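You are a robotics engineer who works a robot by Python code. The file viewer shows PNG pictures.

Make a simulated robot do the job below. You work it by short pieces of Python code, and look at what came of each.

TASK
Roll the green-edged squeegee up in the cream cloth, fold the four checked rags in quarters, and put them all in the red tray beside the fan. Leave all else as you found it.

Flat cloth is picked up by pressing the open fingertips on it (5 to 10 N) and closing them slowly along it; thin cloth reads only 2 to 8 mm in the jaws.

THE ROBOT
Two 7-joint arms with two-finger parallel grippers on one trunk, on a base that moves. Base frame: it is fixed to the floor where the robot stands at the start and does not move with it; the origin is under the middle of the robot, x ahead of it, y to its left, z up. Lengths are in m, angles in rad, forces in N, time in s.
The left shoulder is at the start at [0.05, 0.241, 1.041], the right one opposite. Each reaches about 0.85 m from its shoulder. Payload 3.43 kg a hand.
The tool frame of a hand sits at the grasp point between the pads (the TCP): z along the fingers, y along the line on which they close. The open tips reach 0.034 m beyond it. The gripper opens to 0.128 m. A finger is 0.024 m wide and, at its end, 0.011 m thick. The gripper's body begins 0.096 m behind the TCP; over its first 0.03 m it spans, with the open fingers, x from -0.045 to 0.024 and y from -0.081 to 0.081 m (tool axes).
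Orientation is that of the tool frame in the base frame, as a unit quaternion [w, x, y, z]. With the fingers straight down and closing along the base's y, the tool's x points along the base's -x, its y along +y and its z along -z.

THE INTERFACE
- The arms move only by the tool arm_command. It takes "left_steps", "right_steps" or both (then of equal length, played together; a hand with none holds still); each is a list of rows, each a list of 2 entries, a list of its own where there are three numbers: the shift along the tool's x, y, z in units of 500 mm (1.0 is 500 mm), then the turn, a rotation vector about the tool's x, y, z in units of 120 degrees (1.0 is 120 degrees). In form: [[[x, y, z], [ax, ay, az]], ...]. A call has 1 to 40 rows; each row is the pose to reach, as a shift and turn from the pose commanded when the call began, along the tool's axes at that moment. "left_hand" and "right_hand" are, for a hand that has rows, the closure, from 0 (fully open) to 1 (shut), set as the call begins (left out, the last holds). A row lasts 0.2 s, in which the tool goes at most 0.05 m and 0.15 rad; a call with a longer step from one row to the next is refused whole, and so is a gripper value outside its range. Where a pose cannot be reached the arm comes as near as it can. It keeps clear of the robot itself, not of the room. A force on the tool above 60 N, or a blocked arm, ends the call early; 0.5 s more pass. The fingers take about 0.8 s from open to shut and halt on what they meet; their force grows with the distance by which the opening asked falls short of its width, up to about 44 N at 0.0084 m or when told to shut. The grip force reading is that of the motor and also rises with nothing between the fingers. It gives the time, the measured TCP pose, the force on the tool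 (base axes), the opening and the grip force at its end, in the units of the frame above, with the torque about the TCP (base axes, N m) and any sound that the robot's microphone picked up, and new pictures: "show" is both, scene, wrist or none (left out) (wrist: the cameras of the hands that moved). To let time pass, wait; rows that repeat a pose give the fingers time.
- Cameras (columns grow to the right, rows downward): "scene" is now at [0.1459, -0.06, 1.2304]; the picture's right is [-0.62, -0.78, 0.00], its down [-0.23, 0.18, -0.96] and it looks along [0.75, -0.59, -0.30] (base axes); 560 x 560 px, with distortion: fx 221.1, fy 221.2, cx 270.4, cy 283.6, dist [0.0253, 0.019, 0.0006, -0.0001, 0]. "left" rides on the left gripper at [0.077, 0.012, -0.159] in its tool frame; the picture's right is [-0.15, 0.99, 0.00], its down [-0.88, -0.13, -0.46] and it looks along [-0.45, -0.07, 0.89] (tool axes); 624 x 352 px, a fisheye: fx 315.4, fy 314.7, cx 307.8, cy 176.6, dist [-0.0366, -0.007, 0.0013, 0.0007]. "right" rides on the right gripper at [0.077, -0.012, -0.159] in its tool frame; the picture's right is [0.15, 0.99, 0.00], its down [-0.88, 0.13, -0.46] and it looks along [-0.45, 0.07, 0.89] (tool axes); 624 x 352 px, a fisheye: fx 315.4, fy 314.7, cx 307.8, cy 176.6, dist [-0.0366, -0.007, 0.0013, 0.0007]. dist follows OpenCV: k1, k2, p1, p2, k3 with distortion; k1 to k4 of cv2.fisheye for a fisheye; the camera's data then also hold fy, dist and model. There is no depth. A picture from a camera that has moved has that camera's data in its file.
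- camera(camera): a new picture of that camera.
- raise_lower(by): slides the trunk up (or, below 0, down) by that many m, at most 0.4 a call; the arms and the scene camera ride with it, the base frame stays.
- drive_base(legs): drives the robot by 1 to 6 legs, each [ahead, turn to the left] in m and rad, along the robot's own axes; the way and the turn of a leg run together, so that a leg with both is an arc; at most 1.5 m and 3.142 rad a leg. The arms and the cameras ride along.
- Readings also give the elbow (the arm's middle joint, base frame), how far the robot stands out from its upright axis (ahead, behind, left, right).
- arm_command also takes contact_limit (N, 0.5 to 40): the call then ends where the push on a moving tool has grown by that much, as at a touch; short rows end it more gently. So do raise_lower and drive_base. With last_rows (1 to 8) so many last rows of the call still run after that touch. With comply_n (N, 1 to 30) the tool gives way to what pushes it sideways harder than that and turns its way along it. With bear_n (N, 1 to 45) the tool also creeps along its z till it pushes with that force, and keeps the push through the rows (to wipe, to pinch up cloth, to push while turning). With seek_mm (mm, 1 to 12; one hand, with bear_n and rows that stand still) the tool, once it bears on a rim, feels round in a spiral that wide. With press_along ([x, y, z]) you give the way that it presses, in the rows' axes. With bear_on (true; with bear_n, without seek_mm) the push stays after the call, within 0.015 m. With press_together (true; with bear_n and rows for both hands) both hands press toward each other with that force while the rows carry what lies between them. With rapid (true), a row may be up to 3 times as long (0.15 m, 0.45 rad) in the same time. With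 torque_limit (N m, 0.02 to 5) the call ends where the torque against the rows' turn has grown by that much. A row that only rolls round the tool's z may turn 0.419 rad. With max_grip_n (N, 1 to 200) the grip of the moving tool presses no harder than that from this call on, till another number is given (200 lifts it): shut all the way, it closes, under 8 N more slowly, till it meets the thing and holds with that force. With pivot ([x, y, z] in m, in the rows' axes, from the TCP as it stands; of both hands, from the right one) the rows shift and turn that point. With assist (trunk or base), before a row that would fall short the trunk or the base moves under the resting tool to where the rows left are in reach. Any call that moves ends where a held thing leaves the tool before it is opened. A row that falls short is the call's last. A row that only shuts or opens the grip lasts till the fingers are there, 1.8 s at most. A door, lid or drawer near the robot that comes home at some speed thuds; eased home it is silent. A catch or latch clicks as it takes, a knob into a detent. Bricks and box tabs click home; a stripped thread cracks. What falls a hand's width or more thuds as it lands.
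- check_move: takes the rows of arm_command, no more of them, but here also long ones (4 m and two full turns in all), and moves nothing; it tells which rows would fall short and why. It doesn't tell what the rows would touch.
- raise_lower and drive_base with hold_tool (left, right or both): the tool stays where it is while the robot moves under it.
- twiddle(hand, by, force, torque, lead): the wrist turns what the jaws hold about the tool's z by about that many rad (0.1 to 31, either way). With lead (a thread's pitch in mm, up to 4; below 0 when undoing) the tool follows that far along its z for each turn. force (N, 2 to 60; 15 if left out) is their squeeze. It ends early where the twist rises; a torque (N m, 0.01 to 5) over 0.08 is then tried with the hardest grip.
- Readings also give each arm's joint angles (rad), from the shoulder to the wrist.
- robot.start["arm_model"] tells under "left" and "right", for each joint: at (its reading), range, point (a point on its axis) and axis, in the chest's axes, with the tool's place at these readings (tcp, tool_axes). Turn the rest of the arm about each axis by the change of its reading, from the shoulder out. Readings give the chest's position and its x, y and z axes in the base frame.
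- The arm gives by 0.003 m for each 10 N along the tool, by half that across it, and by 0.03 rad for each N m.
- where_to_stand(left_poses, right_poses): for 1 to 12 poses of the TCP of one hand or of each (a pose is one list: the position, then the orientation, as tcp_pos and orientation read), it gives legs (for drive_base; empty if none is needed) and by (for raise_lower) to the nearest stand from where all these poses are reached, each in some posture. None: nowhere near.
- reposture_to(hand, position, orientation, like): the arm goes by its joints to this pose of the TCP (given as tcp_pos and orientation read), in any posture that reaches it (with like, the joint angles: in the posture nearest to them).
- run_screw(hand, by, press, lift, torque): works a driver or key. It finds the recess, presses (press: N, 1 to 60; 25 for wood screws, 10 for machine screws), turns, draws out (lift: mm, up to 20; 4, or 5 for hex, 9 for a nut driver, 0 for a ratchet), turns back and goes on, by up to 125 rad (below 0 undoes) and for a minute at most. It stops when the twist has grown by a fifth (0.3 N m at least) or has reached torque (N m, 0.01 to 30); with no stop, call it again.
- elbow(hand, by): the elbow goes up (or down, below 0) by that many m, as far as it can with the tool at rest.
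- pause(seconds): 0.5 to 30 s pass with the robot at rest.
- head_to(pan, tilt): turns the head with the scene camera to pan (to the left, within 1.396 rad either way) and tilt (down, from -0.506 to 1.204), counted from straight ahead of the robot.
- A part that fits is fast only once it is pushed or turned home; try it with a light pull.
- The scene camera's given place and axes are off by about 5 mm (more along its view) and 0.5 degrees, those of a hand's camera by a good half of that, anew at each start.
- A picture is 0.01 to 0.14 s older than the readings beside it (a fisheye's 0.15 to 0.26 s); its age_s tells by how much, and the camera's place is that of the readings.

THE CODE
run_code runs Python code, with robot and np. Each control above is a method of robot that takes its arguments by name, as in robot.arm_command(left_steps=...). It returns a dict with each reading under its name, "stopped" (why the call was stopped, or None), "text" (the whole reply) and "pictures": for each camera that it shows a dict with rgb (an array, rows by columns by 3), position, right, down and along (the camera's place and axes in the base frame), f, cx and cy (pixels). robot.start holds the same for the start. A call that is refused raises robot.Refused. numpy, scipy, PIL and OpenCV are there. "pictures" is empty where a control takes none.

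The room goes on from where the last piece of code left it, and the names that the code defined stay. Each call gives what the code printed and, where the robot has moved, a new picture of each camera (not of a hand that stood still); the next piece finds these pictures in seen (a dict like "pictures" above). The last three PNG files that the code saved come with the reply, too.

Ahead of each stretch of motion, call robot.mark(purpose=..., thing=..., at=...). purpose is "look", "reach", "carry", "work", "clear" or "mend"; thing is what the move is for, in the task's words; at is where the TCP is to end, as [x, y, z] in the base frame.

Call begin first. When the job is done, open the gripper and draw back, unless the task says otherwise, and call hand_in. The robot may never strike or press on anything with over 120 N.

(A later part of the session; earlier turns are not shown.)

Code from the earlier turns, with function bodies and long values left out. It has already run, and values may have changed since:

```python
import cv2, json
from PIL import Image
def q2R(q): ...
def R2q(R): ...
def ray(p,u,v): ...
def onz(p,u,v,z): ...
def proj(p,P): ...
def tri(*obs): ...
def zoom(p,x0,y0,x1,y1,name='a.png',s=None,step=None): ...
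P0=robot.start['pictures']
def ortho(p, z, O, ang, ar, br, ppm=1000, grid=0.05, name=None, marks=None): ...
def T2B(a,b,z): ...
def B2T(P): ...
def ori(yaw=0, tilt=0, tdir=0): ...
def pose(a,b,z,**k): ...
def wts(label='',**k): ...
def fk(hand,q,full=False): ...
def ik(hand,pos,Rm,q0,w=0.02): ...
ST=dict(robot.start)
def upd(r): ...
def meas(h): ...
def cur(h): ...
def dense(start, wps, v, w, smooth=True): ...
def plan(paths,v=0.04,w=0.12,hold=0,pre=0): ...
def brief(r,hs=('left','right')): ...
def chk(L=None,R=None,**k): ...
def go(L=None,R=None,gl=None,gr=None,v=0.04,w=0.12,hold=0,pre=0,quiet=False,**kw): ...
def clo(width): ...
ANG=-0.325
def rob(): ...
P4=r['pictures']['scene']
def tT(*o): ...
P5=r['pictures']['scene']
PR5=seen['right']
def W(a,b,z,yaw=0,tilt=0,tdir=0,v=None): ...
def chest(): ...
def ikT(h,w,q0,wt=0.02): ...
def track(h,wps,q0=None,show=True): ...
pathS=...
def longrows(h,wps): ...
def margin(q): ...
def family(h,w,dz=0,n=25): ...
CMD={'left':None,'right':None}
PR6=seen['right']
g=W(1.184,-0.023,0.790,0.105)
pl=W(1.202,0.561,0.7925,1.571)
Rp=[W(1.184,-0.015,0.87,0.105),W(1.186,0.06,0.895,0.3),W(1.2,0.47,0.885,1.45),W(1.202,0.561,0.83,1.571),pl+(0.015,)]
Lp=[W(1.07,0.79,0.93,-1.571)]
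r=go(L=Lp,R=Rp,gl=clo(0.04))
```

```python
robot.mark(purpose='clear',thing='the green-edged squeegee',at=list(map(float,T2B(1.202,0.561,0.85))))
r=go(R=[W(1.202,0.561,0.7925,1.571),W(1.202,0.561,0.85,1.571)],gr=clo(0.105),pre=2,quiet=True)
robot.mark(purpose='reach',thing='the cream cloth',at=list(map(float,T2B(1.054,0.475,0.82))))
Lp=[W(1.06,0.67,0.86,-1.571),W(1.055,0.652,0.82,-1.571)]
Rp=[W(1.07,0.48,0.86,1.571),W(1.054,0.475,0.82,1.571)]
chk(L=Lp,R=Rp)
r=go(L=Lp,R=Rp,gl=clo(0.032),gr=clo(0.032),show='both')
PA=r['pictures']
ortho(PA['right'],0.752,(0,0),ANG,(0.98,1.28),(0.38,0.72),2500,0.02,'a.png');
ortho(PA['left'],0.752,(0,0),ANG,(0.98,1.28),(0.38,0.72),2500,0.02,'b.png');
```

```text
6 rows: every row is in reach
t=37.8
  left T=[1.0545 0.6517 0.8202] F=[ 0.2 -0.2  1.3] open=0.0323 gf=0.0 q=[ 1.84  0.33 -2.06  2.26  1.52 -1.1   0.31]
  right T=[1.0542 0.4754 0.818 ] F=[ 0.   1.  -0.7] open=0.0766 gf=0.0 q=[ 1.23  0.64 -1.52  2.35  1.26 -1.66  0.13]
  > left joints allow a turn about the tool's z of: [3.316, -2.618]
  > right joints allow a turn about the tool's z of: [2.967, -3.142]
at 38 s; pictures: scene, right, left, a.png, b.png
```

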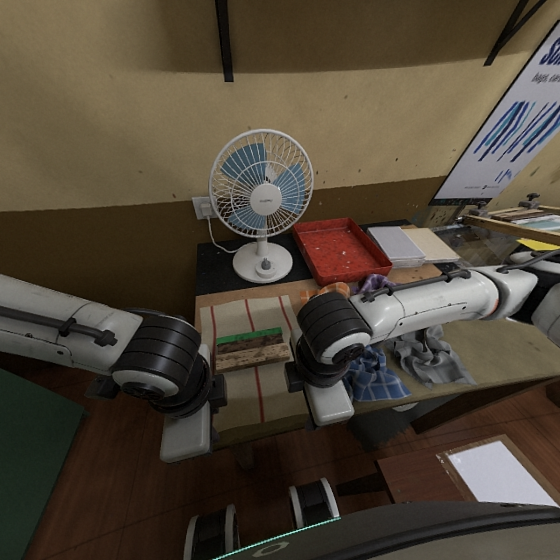

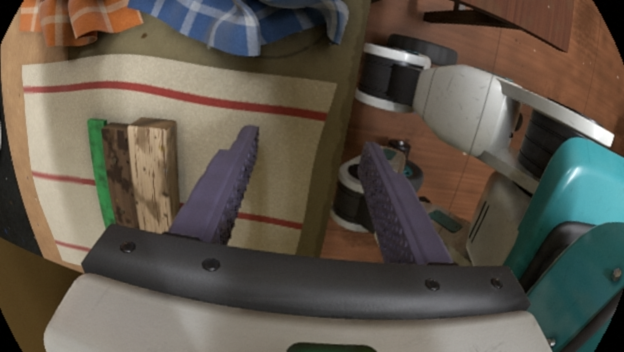

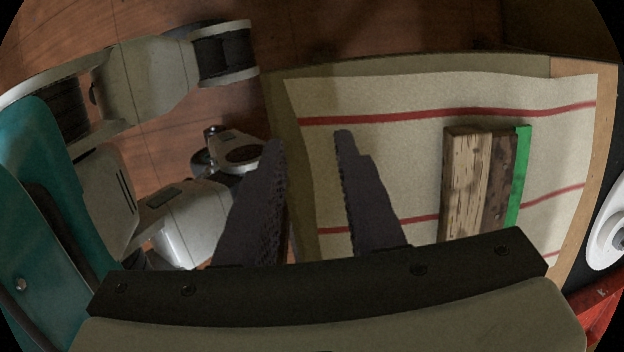

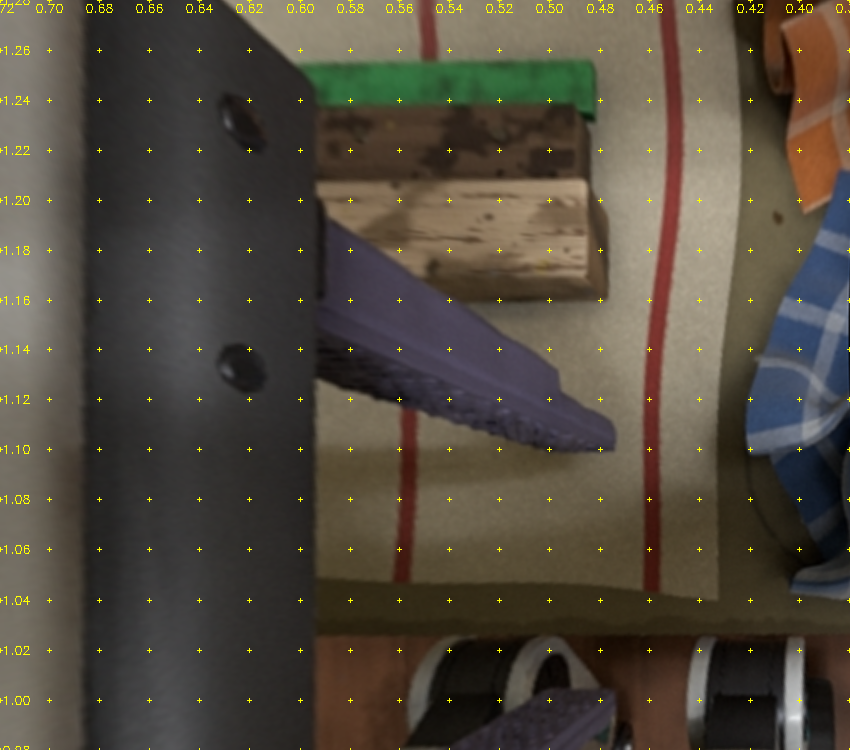

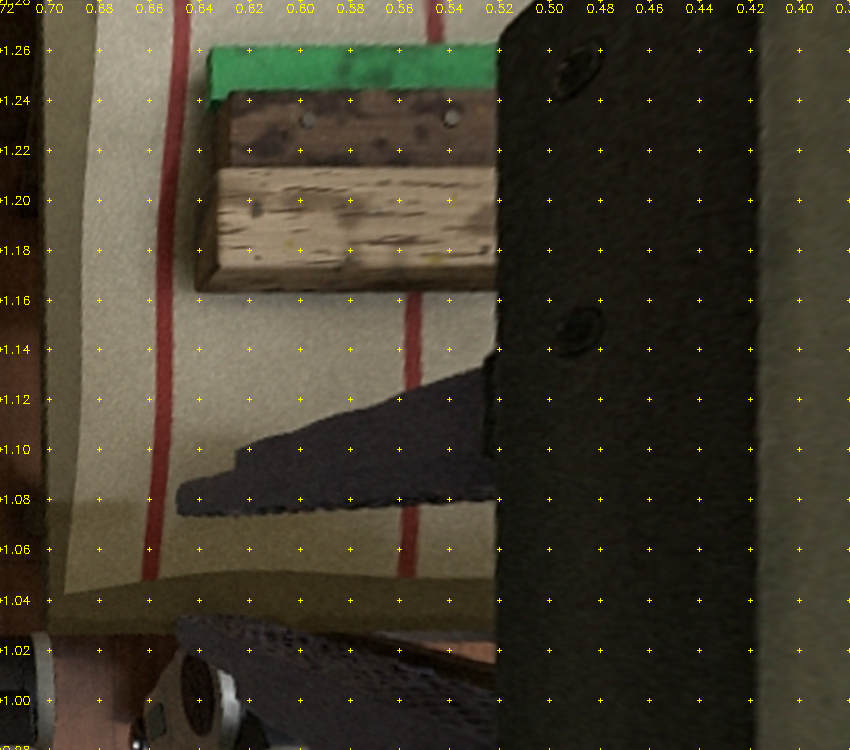

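```python
robot.mark(purpose='reach',thing='the cream cloth',at=list(map(float,T2B(1.057,0.475,0.785))))
r=go(L=[W(1.061,0.652,0.791,-1.571)],R=[W(1.057,0.475,0.791,1.571)],gl=clo(0.032),gr=clo(0.032),max_grip_n=200,v=0.015,hold=1)
```

```text
t=40.0
  left T=[1.0605 0.6521 0.7915] F=[1.4 0.7 2.4] open=0.0323 gf=0.0 q=[ 1.78  0.32 -2.11  2.22  1.44 -1.08  0.31]
  right T=[1.0574 0.4748 0.7893] F=[-1.6  0.4 -0.7] open=0.0317 gf=0.0 q=[ 1.18  0.64 -1.57  2.31  1.18 -1.61  0.09]
  > left joints allow a turn about the tool's z of: [3.316, -2.793]
  > right joints allow a turn about the tool's z of: [3.142, -3.142]
at 40 s; pictures: scene, right, left
```

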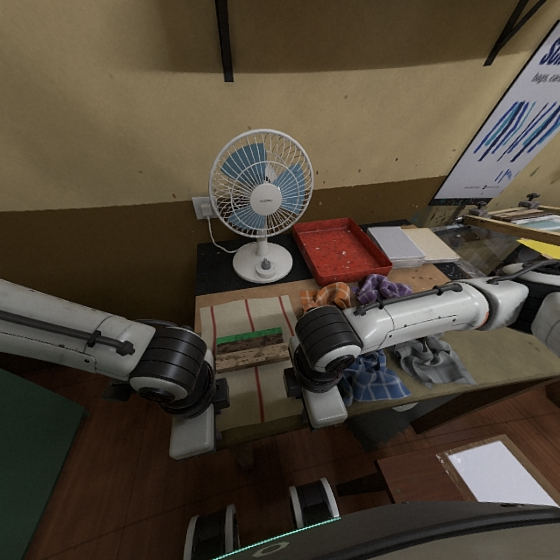

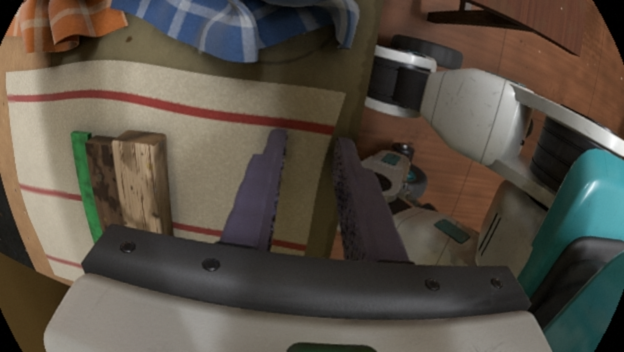

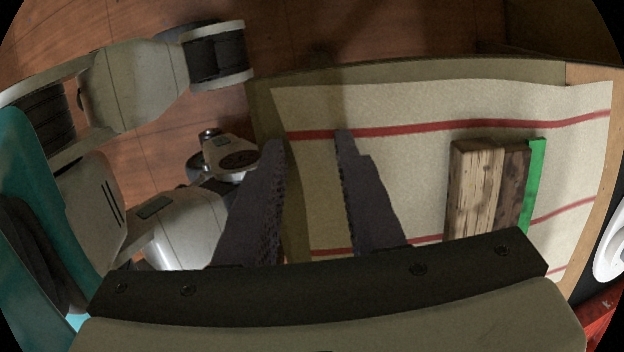

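```python
def still(hs,n,**kw):
    rows={h+'_steps':[[[0,0,0],[0,0,0]]]*n for h in hs}
    r=upd(robot.arm_command(**rows,**kw))
    if 'bear_n' in kw or r['stopped']:
        for h in hs: CMD[h]=None
    brief(r,hs); return r
robot.mark(purpose='work',thing='the cream cloth',at=list(map(float,T2B(1.057,0.475,0.785))))
r=still(['left','right'],4,bear_n=7)
```

```text
t=41.1
  left T=[1.0606 0.6524 0.7874] F=[0.6 1.8 2.6] open=0.0323 gf=0.1 q=[ 1.76  0.32 -2.12  2.22  1.42 -1.07  0.31]
  right T=[1.0577 0.475  0.7869] F=[-2.4 -2.8  6.4] open=0.0315 gf=0.0 q=[ 1.17  0.64 -1.58  2.31  1.16 -1.61  0.09]
  > left joints allow a turn about the tool's z of: [3.316, -2.793]
  > right joints allow a turn about the tool's z of: [3.142, -3.142]
at 41 s; pictures: scene, left
```

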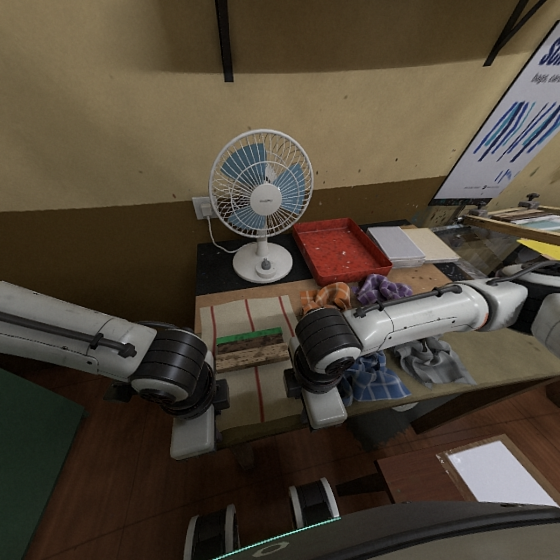

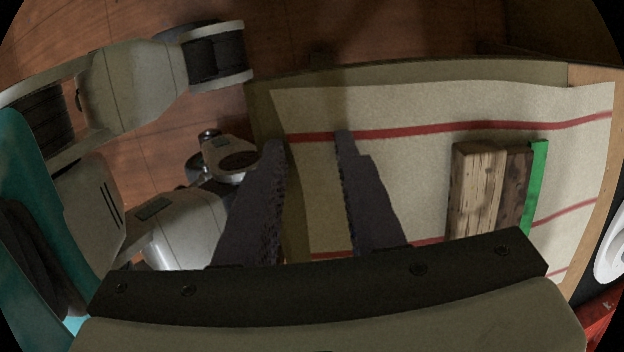

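```python
r=still(['left'],4,bear_n=7)
r=still(['left','right'],7,bear_n=7,left_hand=1.0,right_hand=1.0,max_grip_n=25,show='both')
def wz(r,name='a.png',box=(220,60,420,260),s=4):
    ims=[cv2.resize(r[h]['rgb'][box[1]:box[3],box[0]:box[2]],None,fx=s,fy=s,interpolation=cv2.INTER_CUBIC) for h in('left','right') if h in r]
    Image.fromarray(np.hstack(ims)).save(name)
wz(r['pictures'])
```

```text
t=42.2
  left T=[1.0605 0.6523 0.7873] F=[0.5 2.6 6.9] open=0.0323 gf=0.0 q=[ 1.76  0.31 -2.12  2.22  1.42 -1.07  0.32]
  > left joints allow a turn about the tool's z of: [3.316, -2.793]
t=45.0
  left T=[1.0608 0.6513 0.7873] F=[0.9 0.6 5.5] open=0.0022 gf=26.7 q=[ 1.76  0.31 -2.12  2.21  1.42 -1.08  0.32]
  right T=[1.0584 0.4752 0.787 ] F=[-1.4 -0.6  8.7] open=0.0022 gf=25.2 q=[ 1.17  0.65 -1.58  2.31  1.16 -1.61  0.09]
  > left joints allow a turn about the tool's z of: [3.316, -2.793]
  > right joints allow a turn about the tool's z of: [3.142, -3.142]
at 45 s; pictures: scene, right, left, a.png
```

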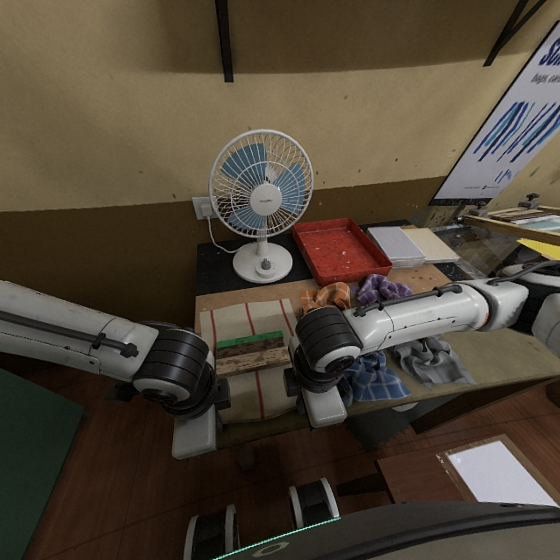

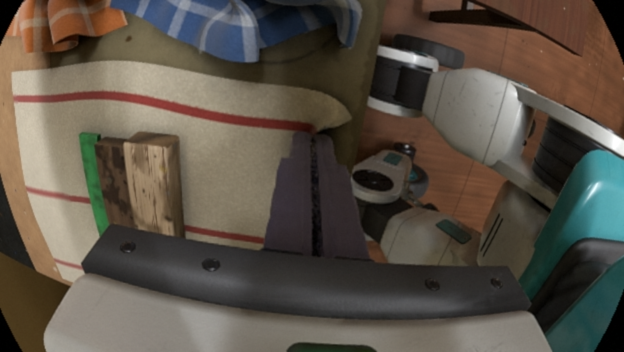

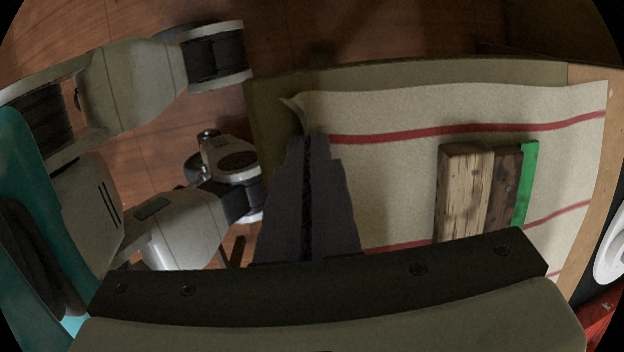

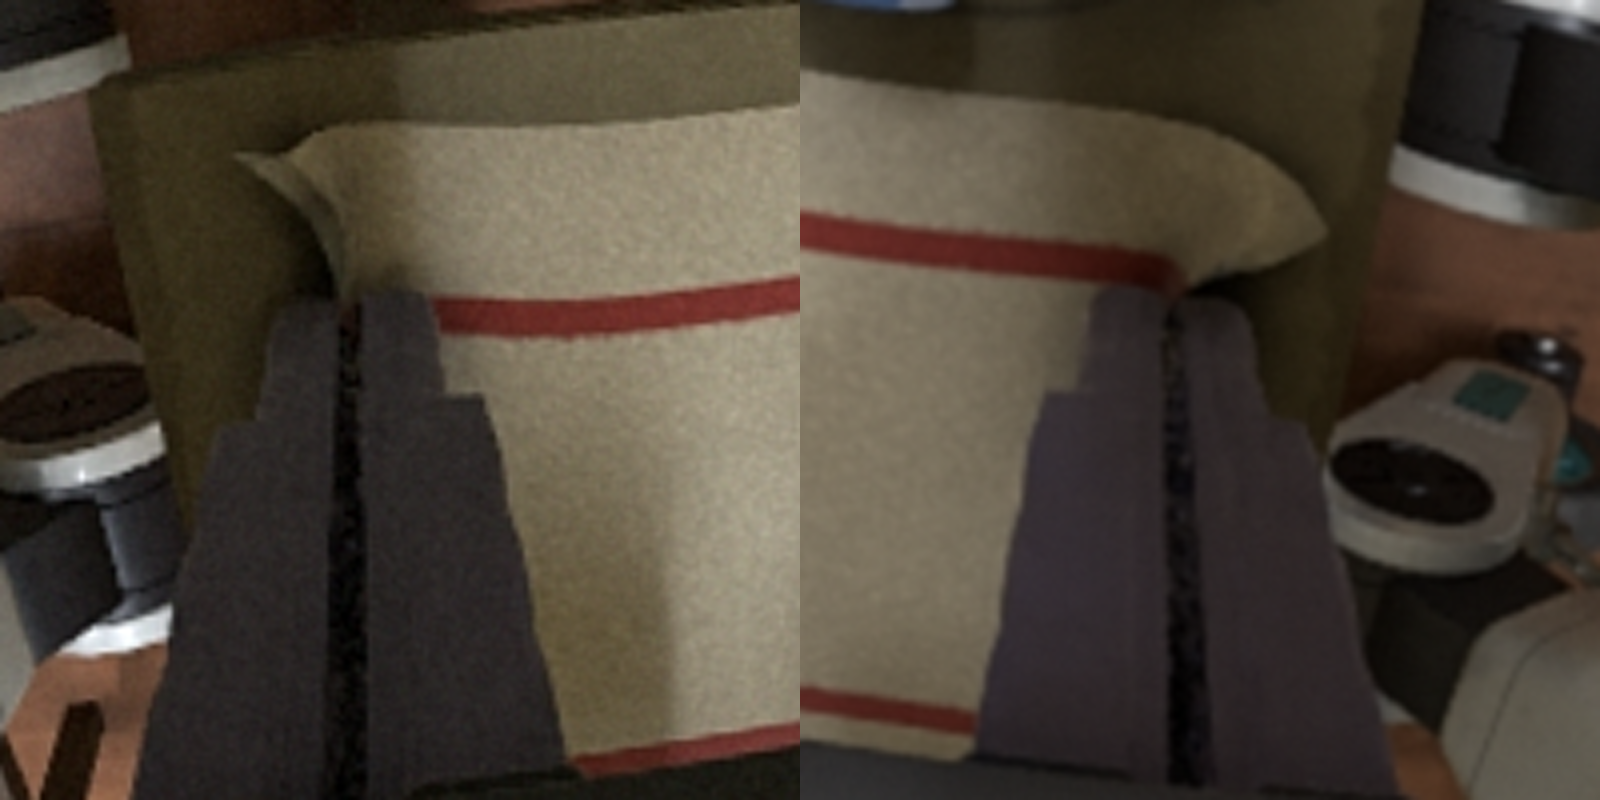

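```python
def WT(a,b,z,yaw=0,tilt=0,tdir=0,v=None):
    R=ori(yaw,tilt,tdir); x=(T2B(a,b,z)-0.034*R.apply([0,0,1]),R)
    return x if v is None else x+(v,)
def tip(h):
    p,R=meas(h); return B2T(p+0.034*R.apply([0,0,1]))
PB1=r['pictures']
print('handle bottom R',B2T(onz(PB1['right'],181,139,0.754)),'L',B2T(onz(PB1['left'],439,145,0.754)))
ah=1.149
arc=[]
for th in np.radians([20,45,70,90]): arc.append((ah-0.088*np.cos(th),0.753+0.088*np.sin(th),0.0))
for th,tl in zip(np.radians([25,50,70]),(0.1,0.22,0.3)): arc.append((ah+0.063*np.sin(th),0.779+0.063*np.cos(th),tl))
arc.append((ah+0.064,0.784,0.35))
Lp=[WT(a,0.651,z,-1.571,-tl) for a,z,tl in arc]; Rp=[WT(a,0.475,z,1.571,-tl) for a,z,tl in arc]
robot.mark(purpose='work',thing='the cream cloth',at=list(map(float,Rp[-1][0])))
chk(L=Lp,R=Rp,v=0.02)
r=go(L=Lp,R=Rp,v=0.02,show='both')
print(tip('left'),tip('right'))
wz(r['pictures'],box=(160,20,480,260),s=2.5)
```

```text
handle bottom R [1.1468 0.479  0.754 ] L [1.1522 0.6417 0.754 ]
14 rows: every row is in reach
t=48.3
  left T=[1.2242 0.6508 0.8136] F=[0.5 0.1 0.3] open=0.0022 gf=26.3 q=[ 1.61  0.23 -1.92  1.25  2.01 -1.46 -0.64]
  right T=[1.2231 0.475  0.8112] F=[-1.8  1.   0.3] open=0.0020 gf=24.9 q=[ 1.29  0.39 -1.41  1.34  1.59 -1.76 -0.61]
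  > left joints allow a turn about the tool's z of: [2.269, -3.84]
  > right joints allow a turn about the tool's z of: [3.665, -2.269]
[1.2126 0.6508 0.7816] [1.2115 0.475  0.7792]
at 48 s; pictures: scene, right, left, a.png
```

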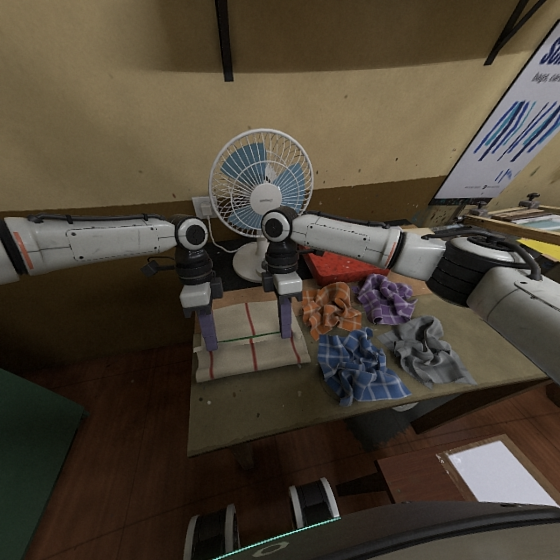

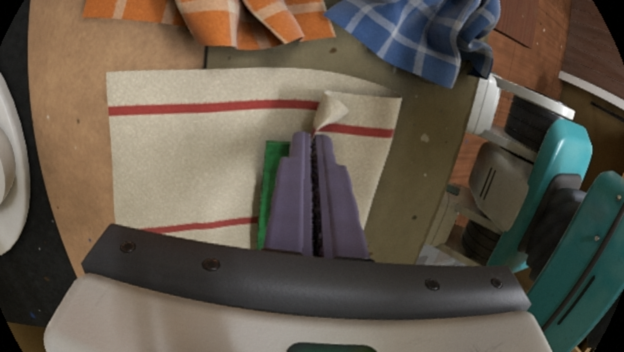

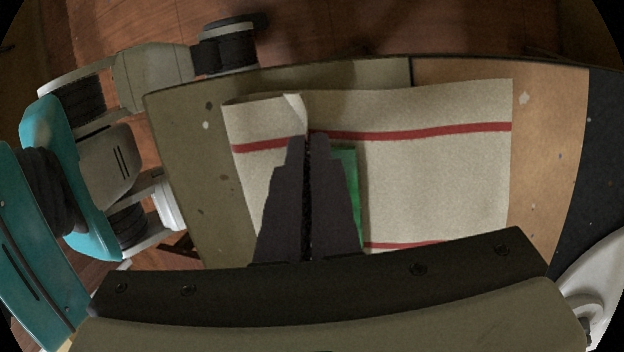

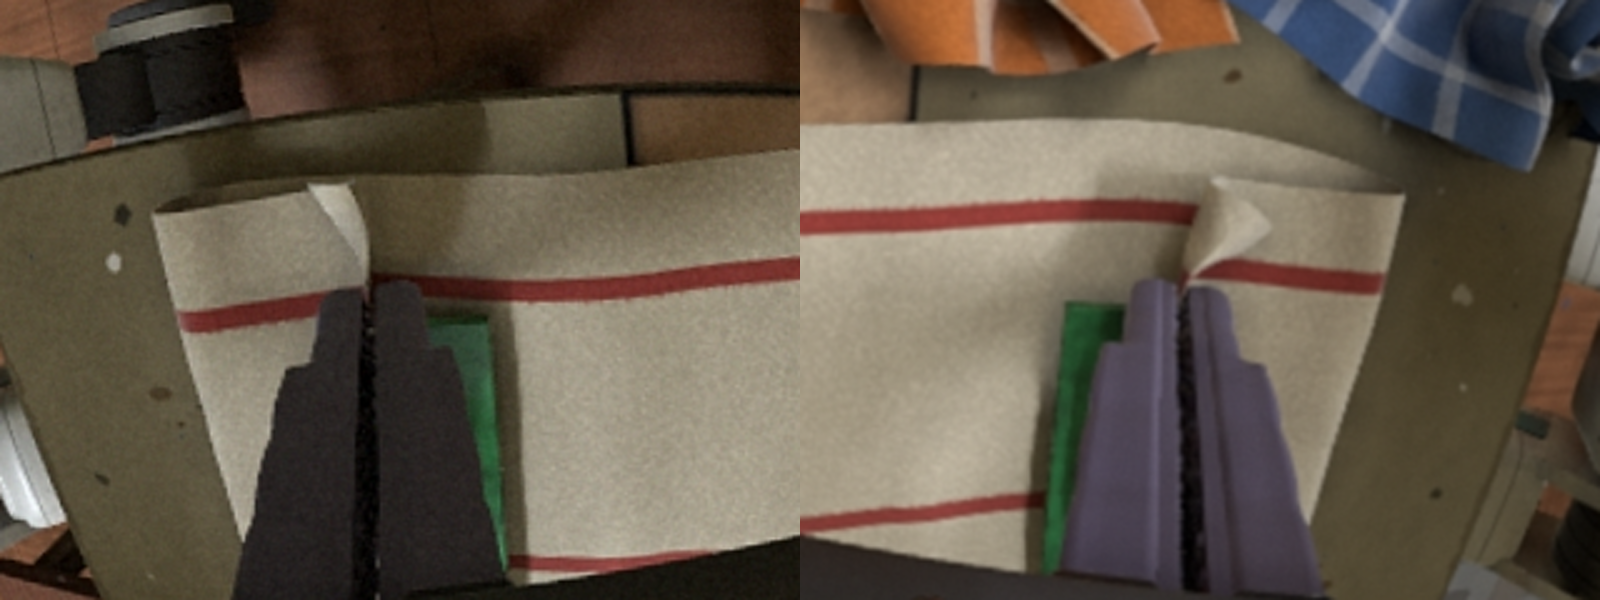

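```python
print(ST['left_orientation'],ST['right_orientation'])
for h,y in(('left',-1.571),('right',1.571)): print((ori(y,-0.35).inv()*meas(h)[1]).as_rotvec())
CMD={'left':None,'right':None}
robot.mark(purpose='clear',thing='the cream cloth',at=list(map(float,T2B(1.30,0.475,0.83))))
def both(seq,bl,br):
    return dict(L=[WT(a,bl,z,-1.571,tl,0,*v) for a,z,tl,*v in seq],R=[WT(a,br,z,1.571,tl,0,*v) for a,z,tl,*v in seq])
seq=[(1.215,0.785,-0.35,0.01),(1.25,0.785,-0.25,0.015),(1.275,0.80,-0.1,0.02),(1.325,0.79,0.15,0.03)]
r=go(**both(seq,0.651,0.475),gl=clo(0.03),gr=clo(0.03),max_grip_n=200,pre=2,show='both')
PB2=r['pictures']
ortho(PB2['right'],0.754,(0,0),ANG,(1.1,1.42),(0.38,0.72),2500,0.02,'a.png');
ortho(PB2['left'],0.754,(0,0),ANG,(1.1,1.42),(0.38,0.72),2500,0.02,'b.png');
zoom(PB2['scene'],180,280,340,400,'c.png',s=7)
```

```text
[-0.141, 0.802, 0.572, -0.101] [-0.101, -0.575, 0.799, 0.141]
[-0.0014  0.0016  0.0062]
[ 0.0012 -0.0001 -0.0016]
t=51.6
  left T=[1.3202 0.6515 0.8228] F=[-1.1  0.6  1.7] open=0.0301 gf=0.0 q=[ 1.73  0.25 -2.03  1.38  1.68 -1.12 -0.47]
  right T=[1.3201 0.4746 0.8237] F=[-0.6 -1.4 -0.6] open=0.0299 gf=0.0 q=[ 1.36  0.44 -1.47  1.46  1.25 -1.48 -0.55]
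  > left joints allow a turn about the tool's z of: [2.443, -3.491]
  > right joints allow a turn about the tool's z of: [4.014, -2.443]
at 52 s; pictures: scene, right, left, a.png, b.png, c.png
```

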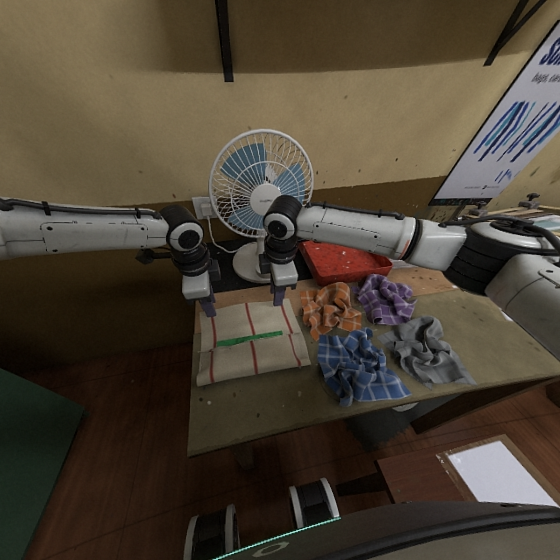

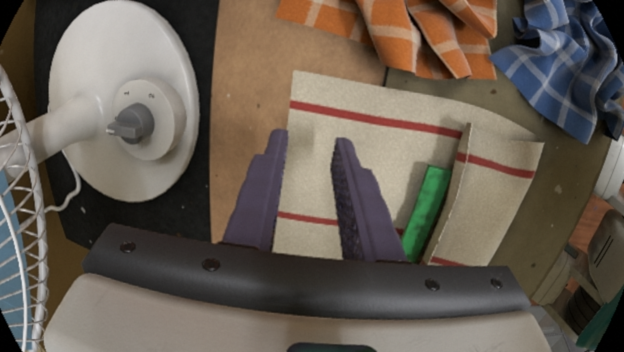

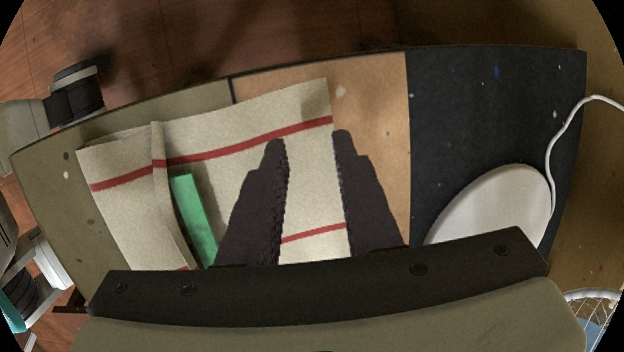

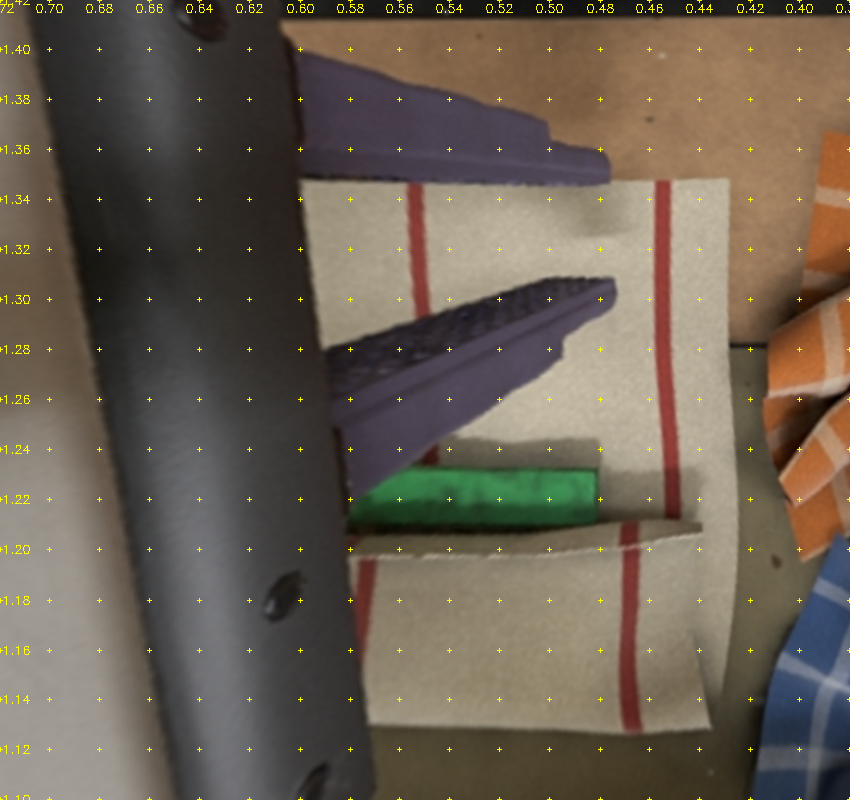

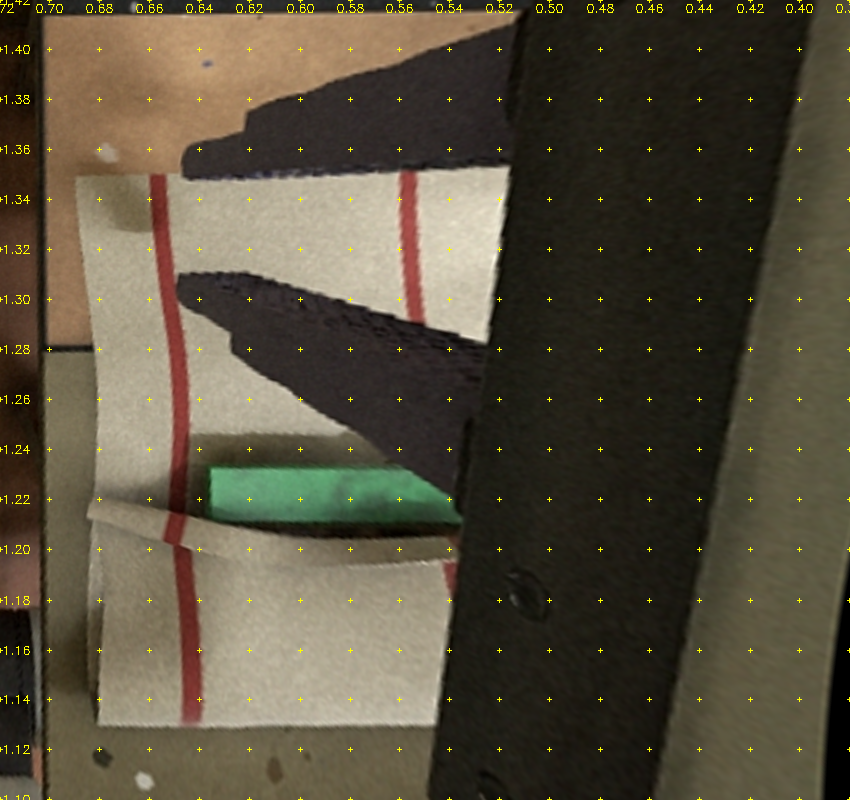

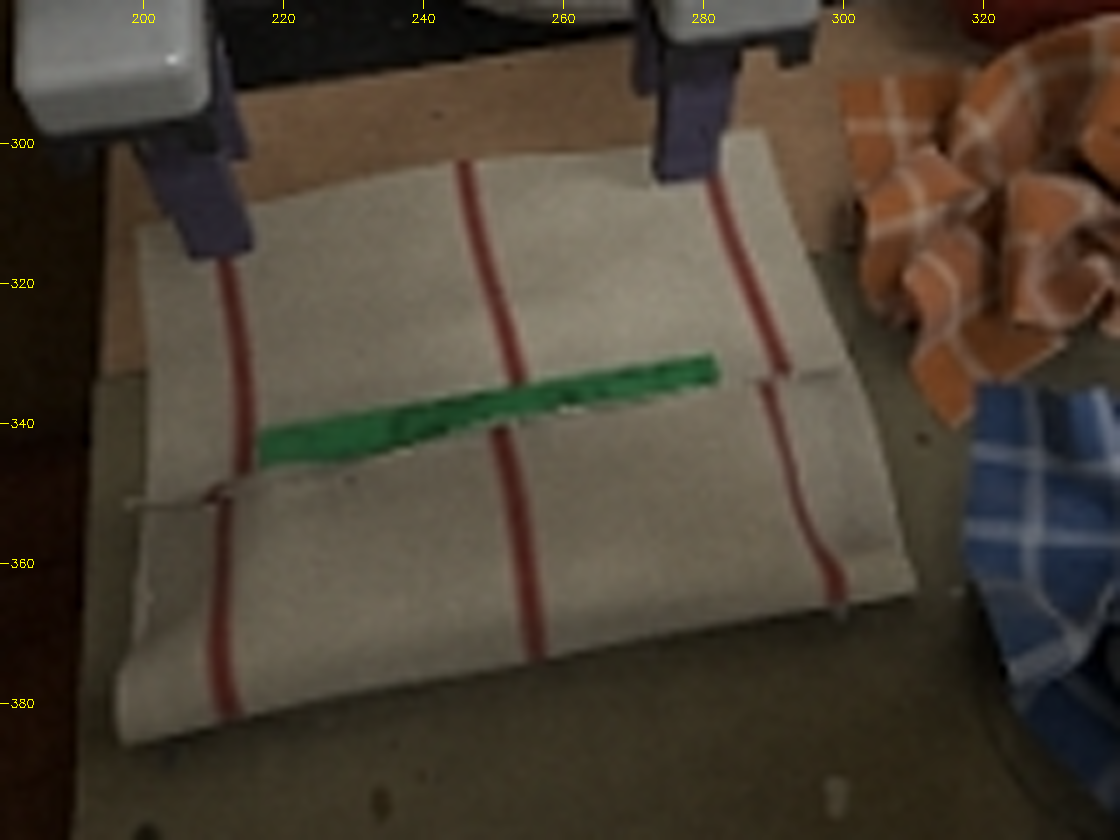

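```python
robot.mark(purpose='work',thing='the cream cloth',at=list(map(float,T2B(1.24,0.505,0.808))))
seq=[(1.25,0.815,0.05),(1.185,0.812,0.0),(1.178,0.785,0.0,0.02),(1.2,0.782,0,0.012),(1.211,0.7745,0,0.01),(1.258,0.7735,0,0.012)]
B=both(seq,0.615,0.505)
B['L']+= [WT(1.29,0.635,0.79,-1.571,0,0,0.025),WT(1.342,0.651,0.775,-1.571,0,0,0.03)]
B['R']+= [WT(1.29,0.49,0.79,1.571,0,0,0.025),WT(1.340,0.473,0.775,1.571,0,0,0.03)]
chk(**B)
r=go(**B,gl=clo(0.022),gr=clo(0.022),show='both')
PB3=r['pictures']
ortho(PB3['right'],0.754,(0,0),ANG,(1.1,1.42),(0.38,0.72),2500,0.02,'a.png');
ortho(PB3['left'],0.754,(0,0),ANG,(1.1,1.42),(0.38,0.72),2500,0.02,'b.png');
zoom(PB3['scene'],180,280,340,400,'c.png',s=7)
```

```text
17 rows: every row is in reach
t=55.5
  left T=[1.3411 0.6512 0.8073] F=[-1.   0.2  0.8] open=0.0220 gf=0.1 q=[ 1.61  0.14 -1.96  1.03  1.82 -1.27 -0.74]
  right T=[1.3408 0.4727 0.8089] F=[-0.7  1.1 -0.6] open=0.0220 gf=0.1 q=[ 1.36  0.31 -1.45  1.13  1.37 -1.54 -0.76]
  > left joints allow a turn about the tool's z of: [2.269, -3.84]
  > right joints allow a turn about the tool's z of: [3.84, -2.269]
at 55 s; pictures: scene, right, left, a.png, b.png, c.png
```

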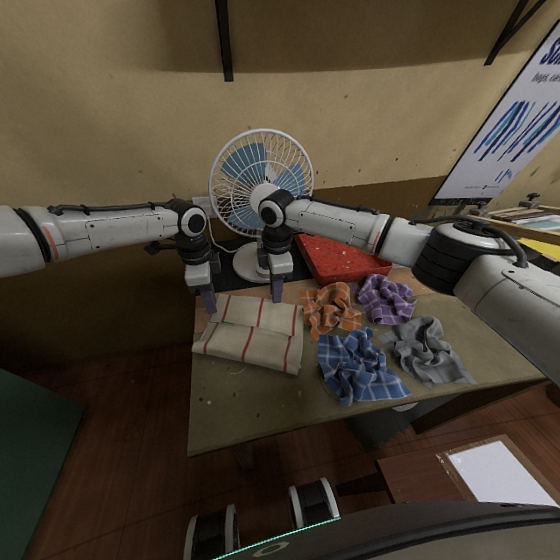

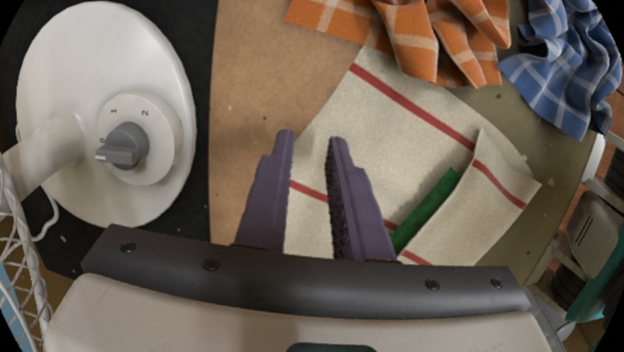

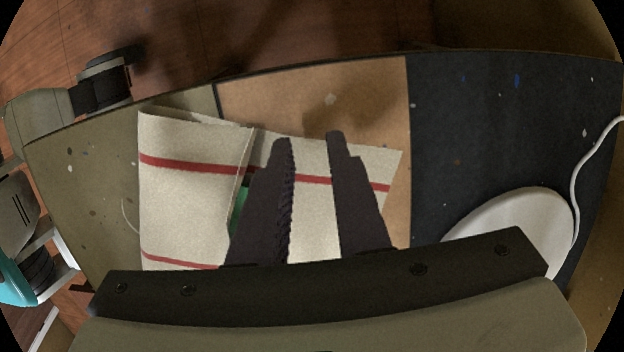

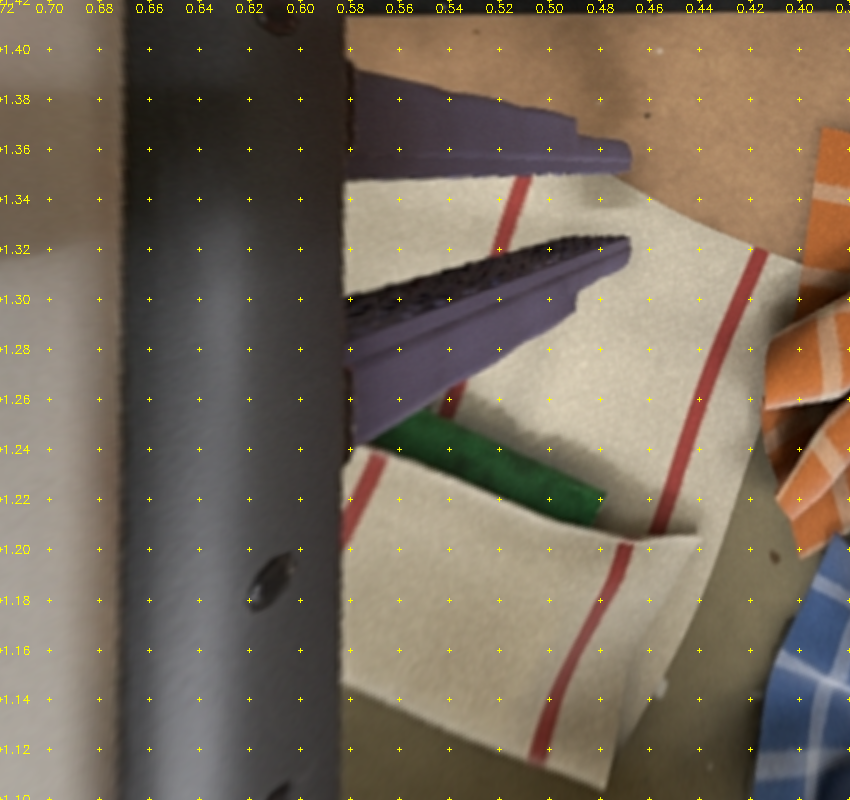

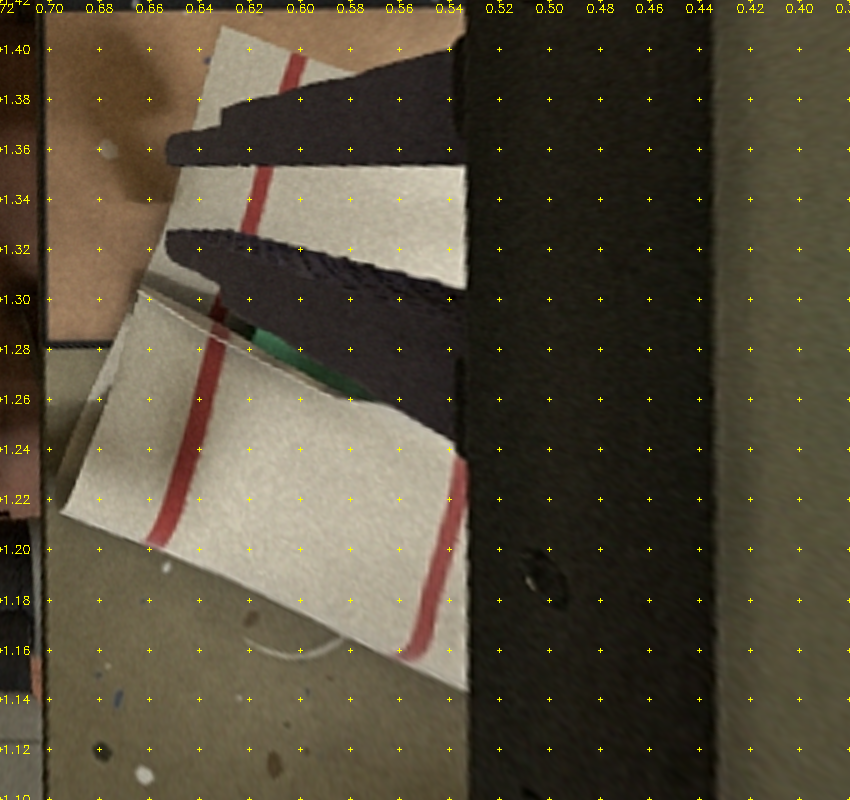

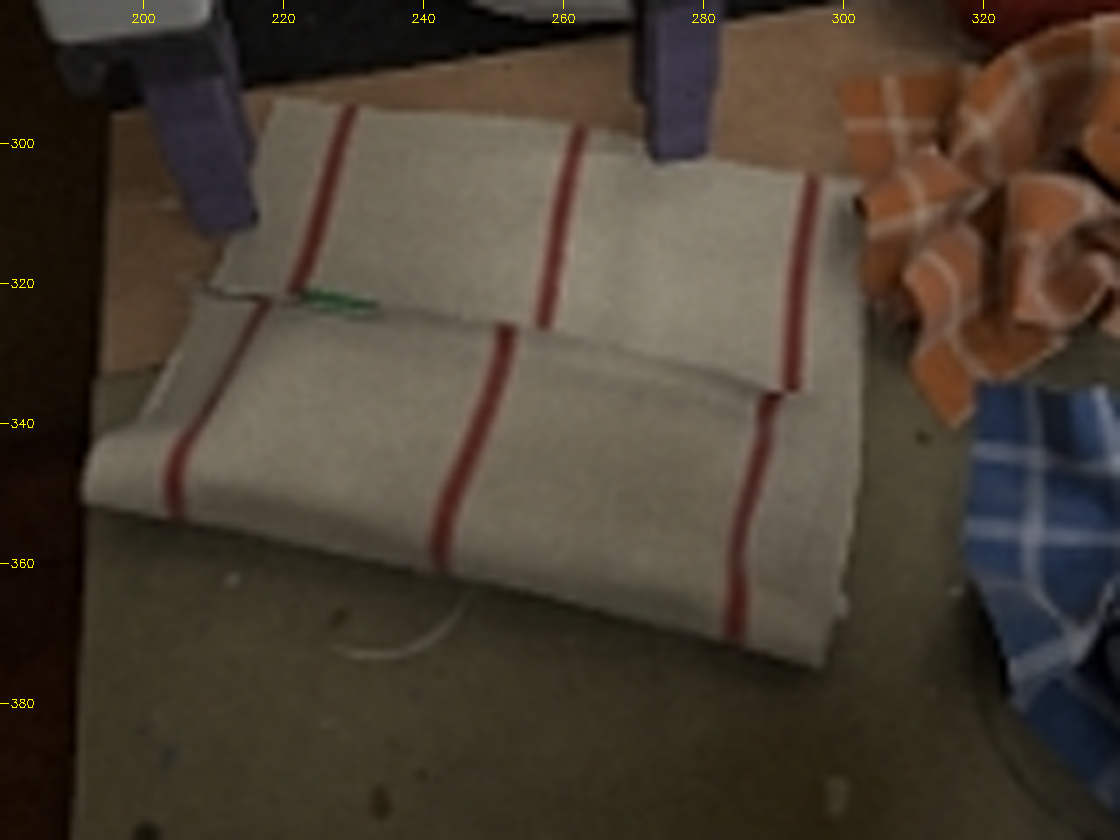

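```python
zoom(P5,190,60,330,230,'a.png',s=6,step=10)
zoom(P4,225,140,315,240,'b.png',s=10,step=10)
zoom(PB2['right'],0,0,220,352,'c.png',s=3,step=20)
```

```text
at 55 s; pictures: a.png, b.png, c.png
```

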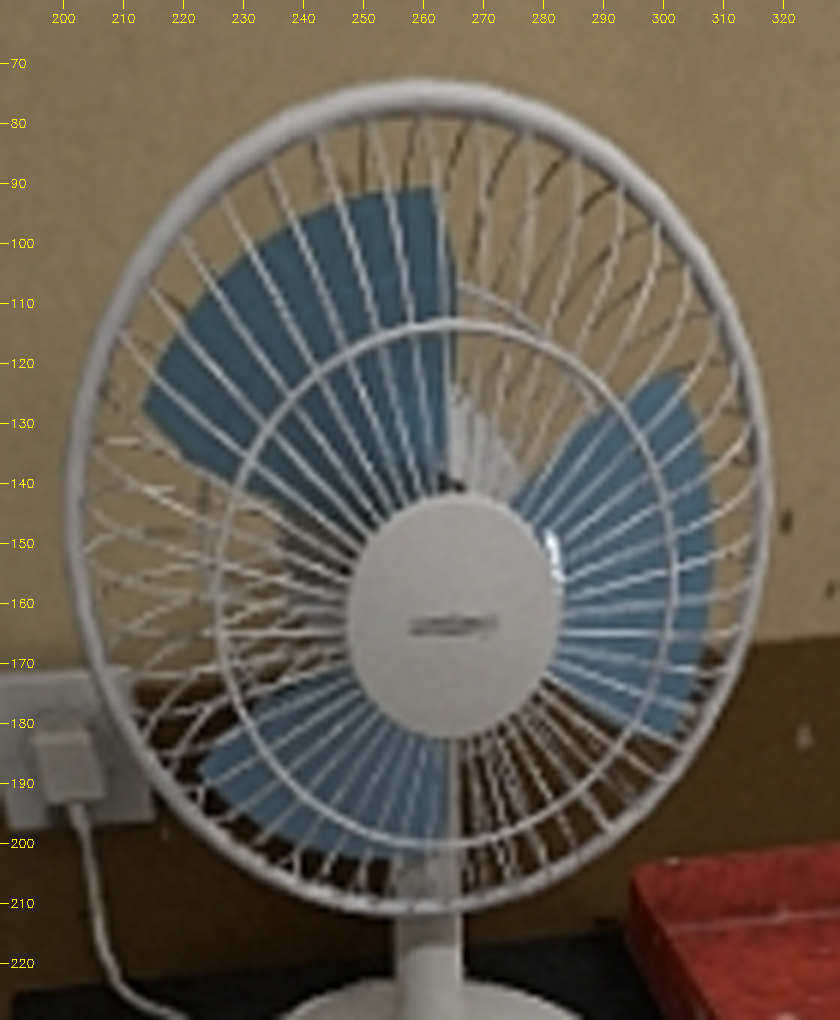

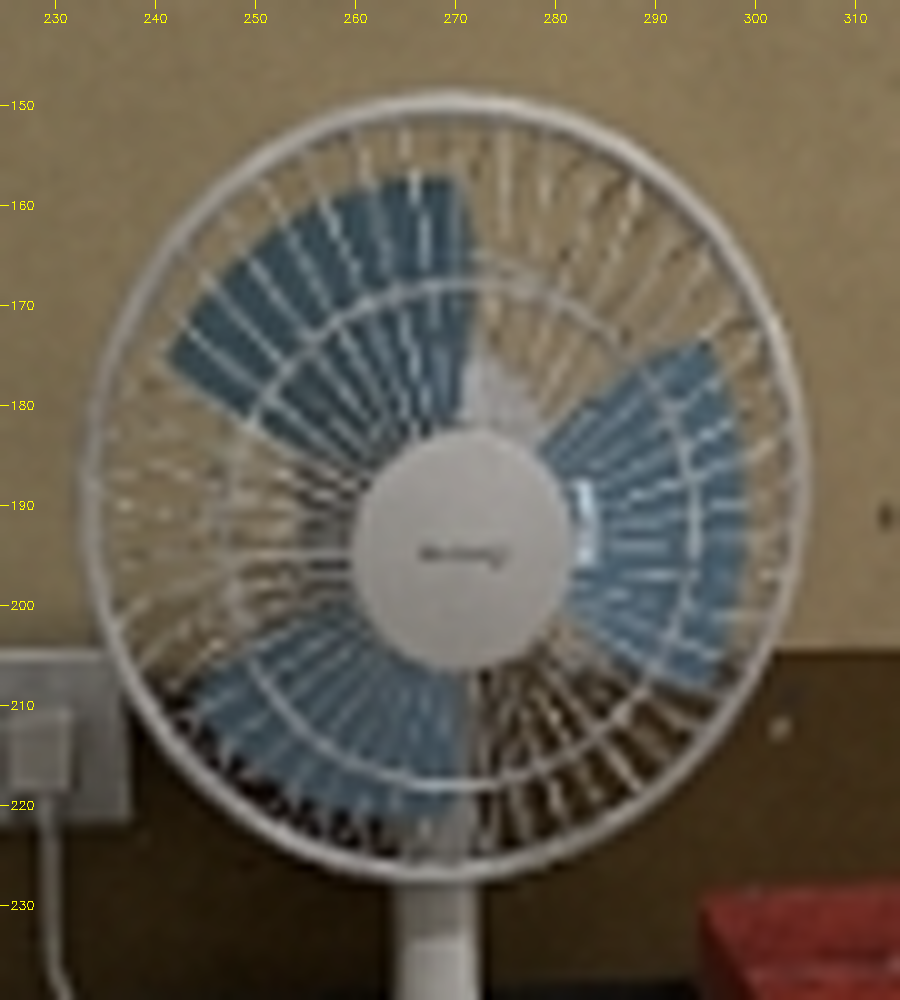

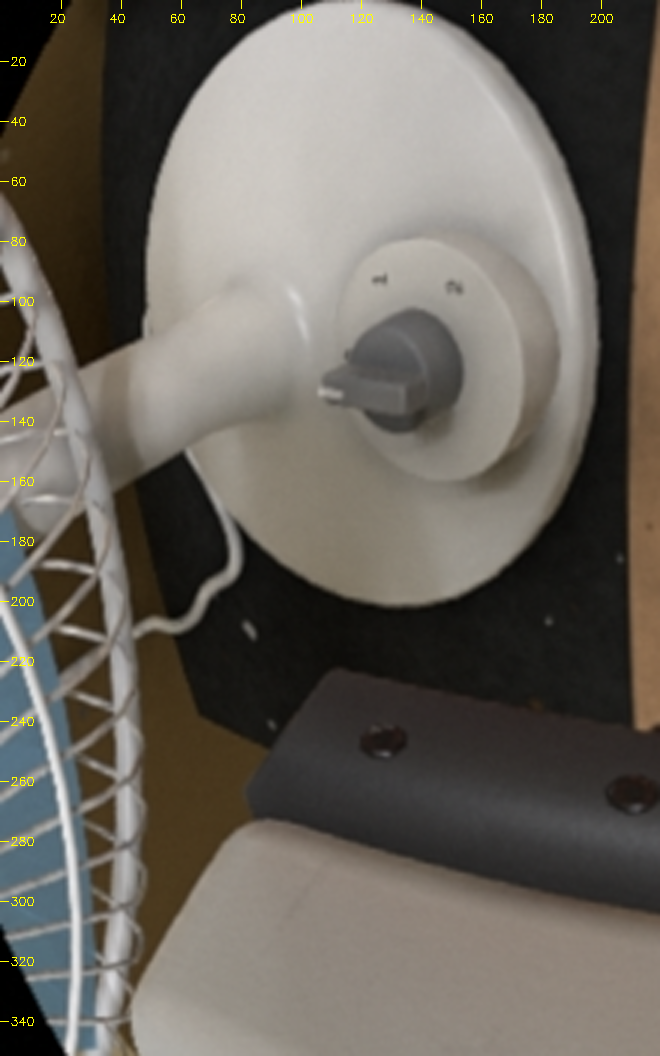

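```python
print('hub',tT((P5,265,163.5),(P4,271,195),(P0['scene'],79.5,260.5)))
print('ring bottom',tT((P5,265,200.5),(P4,271.5,218)),'ring top',tT((P5,265,113.5),(P4,271,167.7)))
print('rim bottom',tT((P5,261,210.7),(P4,269.5,226.7)),'rim top',tT((P5,261,75),(P4,269.5,149.7)))
ortho(PB3['scene'],0.754,(0,0),ANG,(1.05,1.45),(0.33,0.75),2500,0.02,'a.png');
print(B2T(onz(PB3['left'],402,150,0.754)),B2T(onz(PB3['left'],389,188,0.754)),B2T(onz(PB3['right'],352,64,0.754)))
```

```text
hub (array([1.4424, 0.4765, 1.0189]), [0.0012, 0.0016, 0.0005])
ring bottom (array([1.4598, 0.4735, 0.9301]), [0.0025, 0.0025]) ring top (array([1.4583, 0.4732, 1.1008]), [0.0005, 0.0005])
rim bottom (array([1.505 , 0.4767, 0.8798]), [0.0033, 0.0033]) rim top (array([1.4697, 0.477 , 1.1511]), [0.0006, 0.0006])
[1.4094 0.6317 0.754 ] [1.3982 0.6004 0.754 ] [1.3193 0.4139 0.754 ]
at 55 s; pictures: a.png
```

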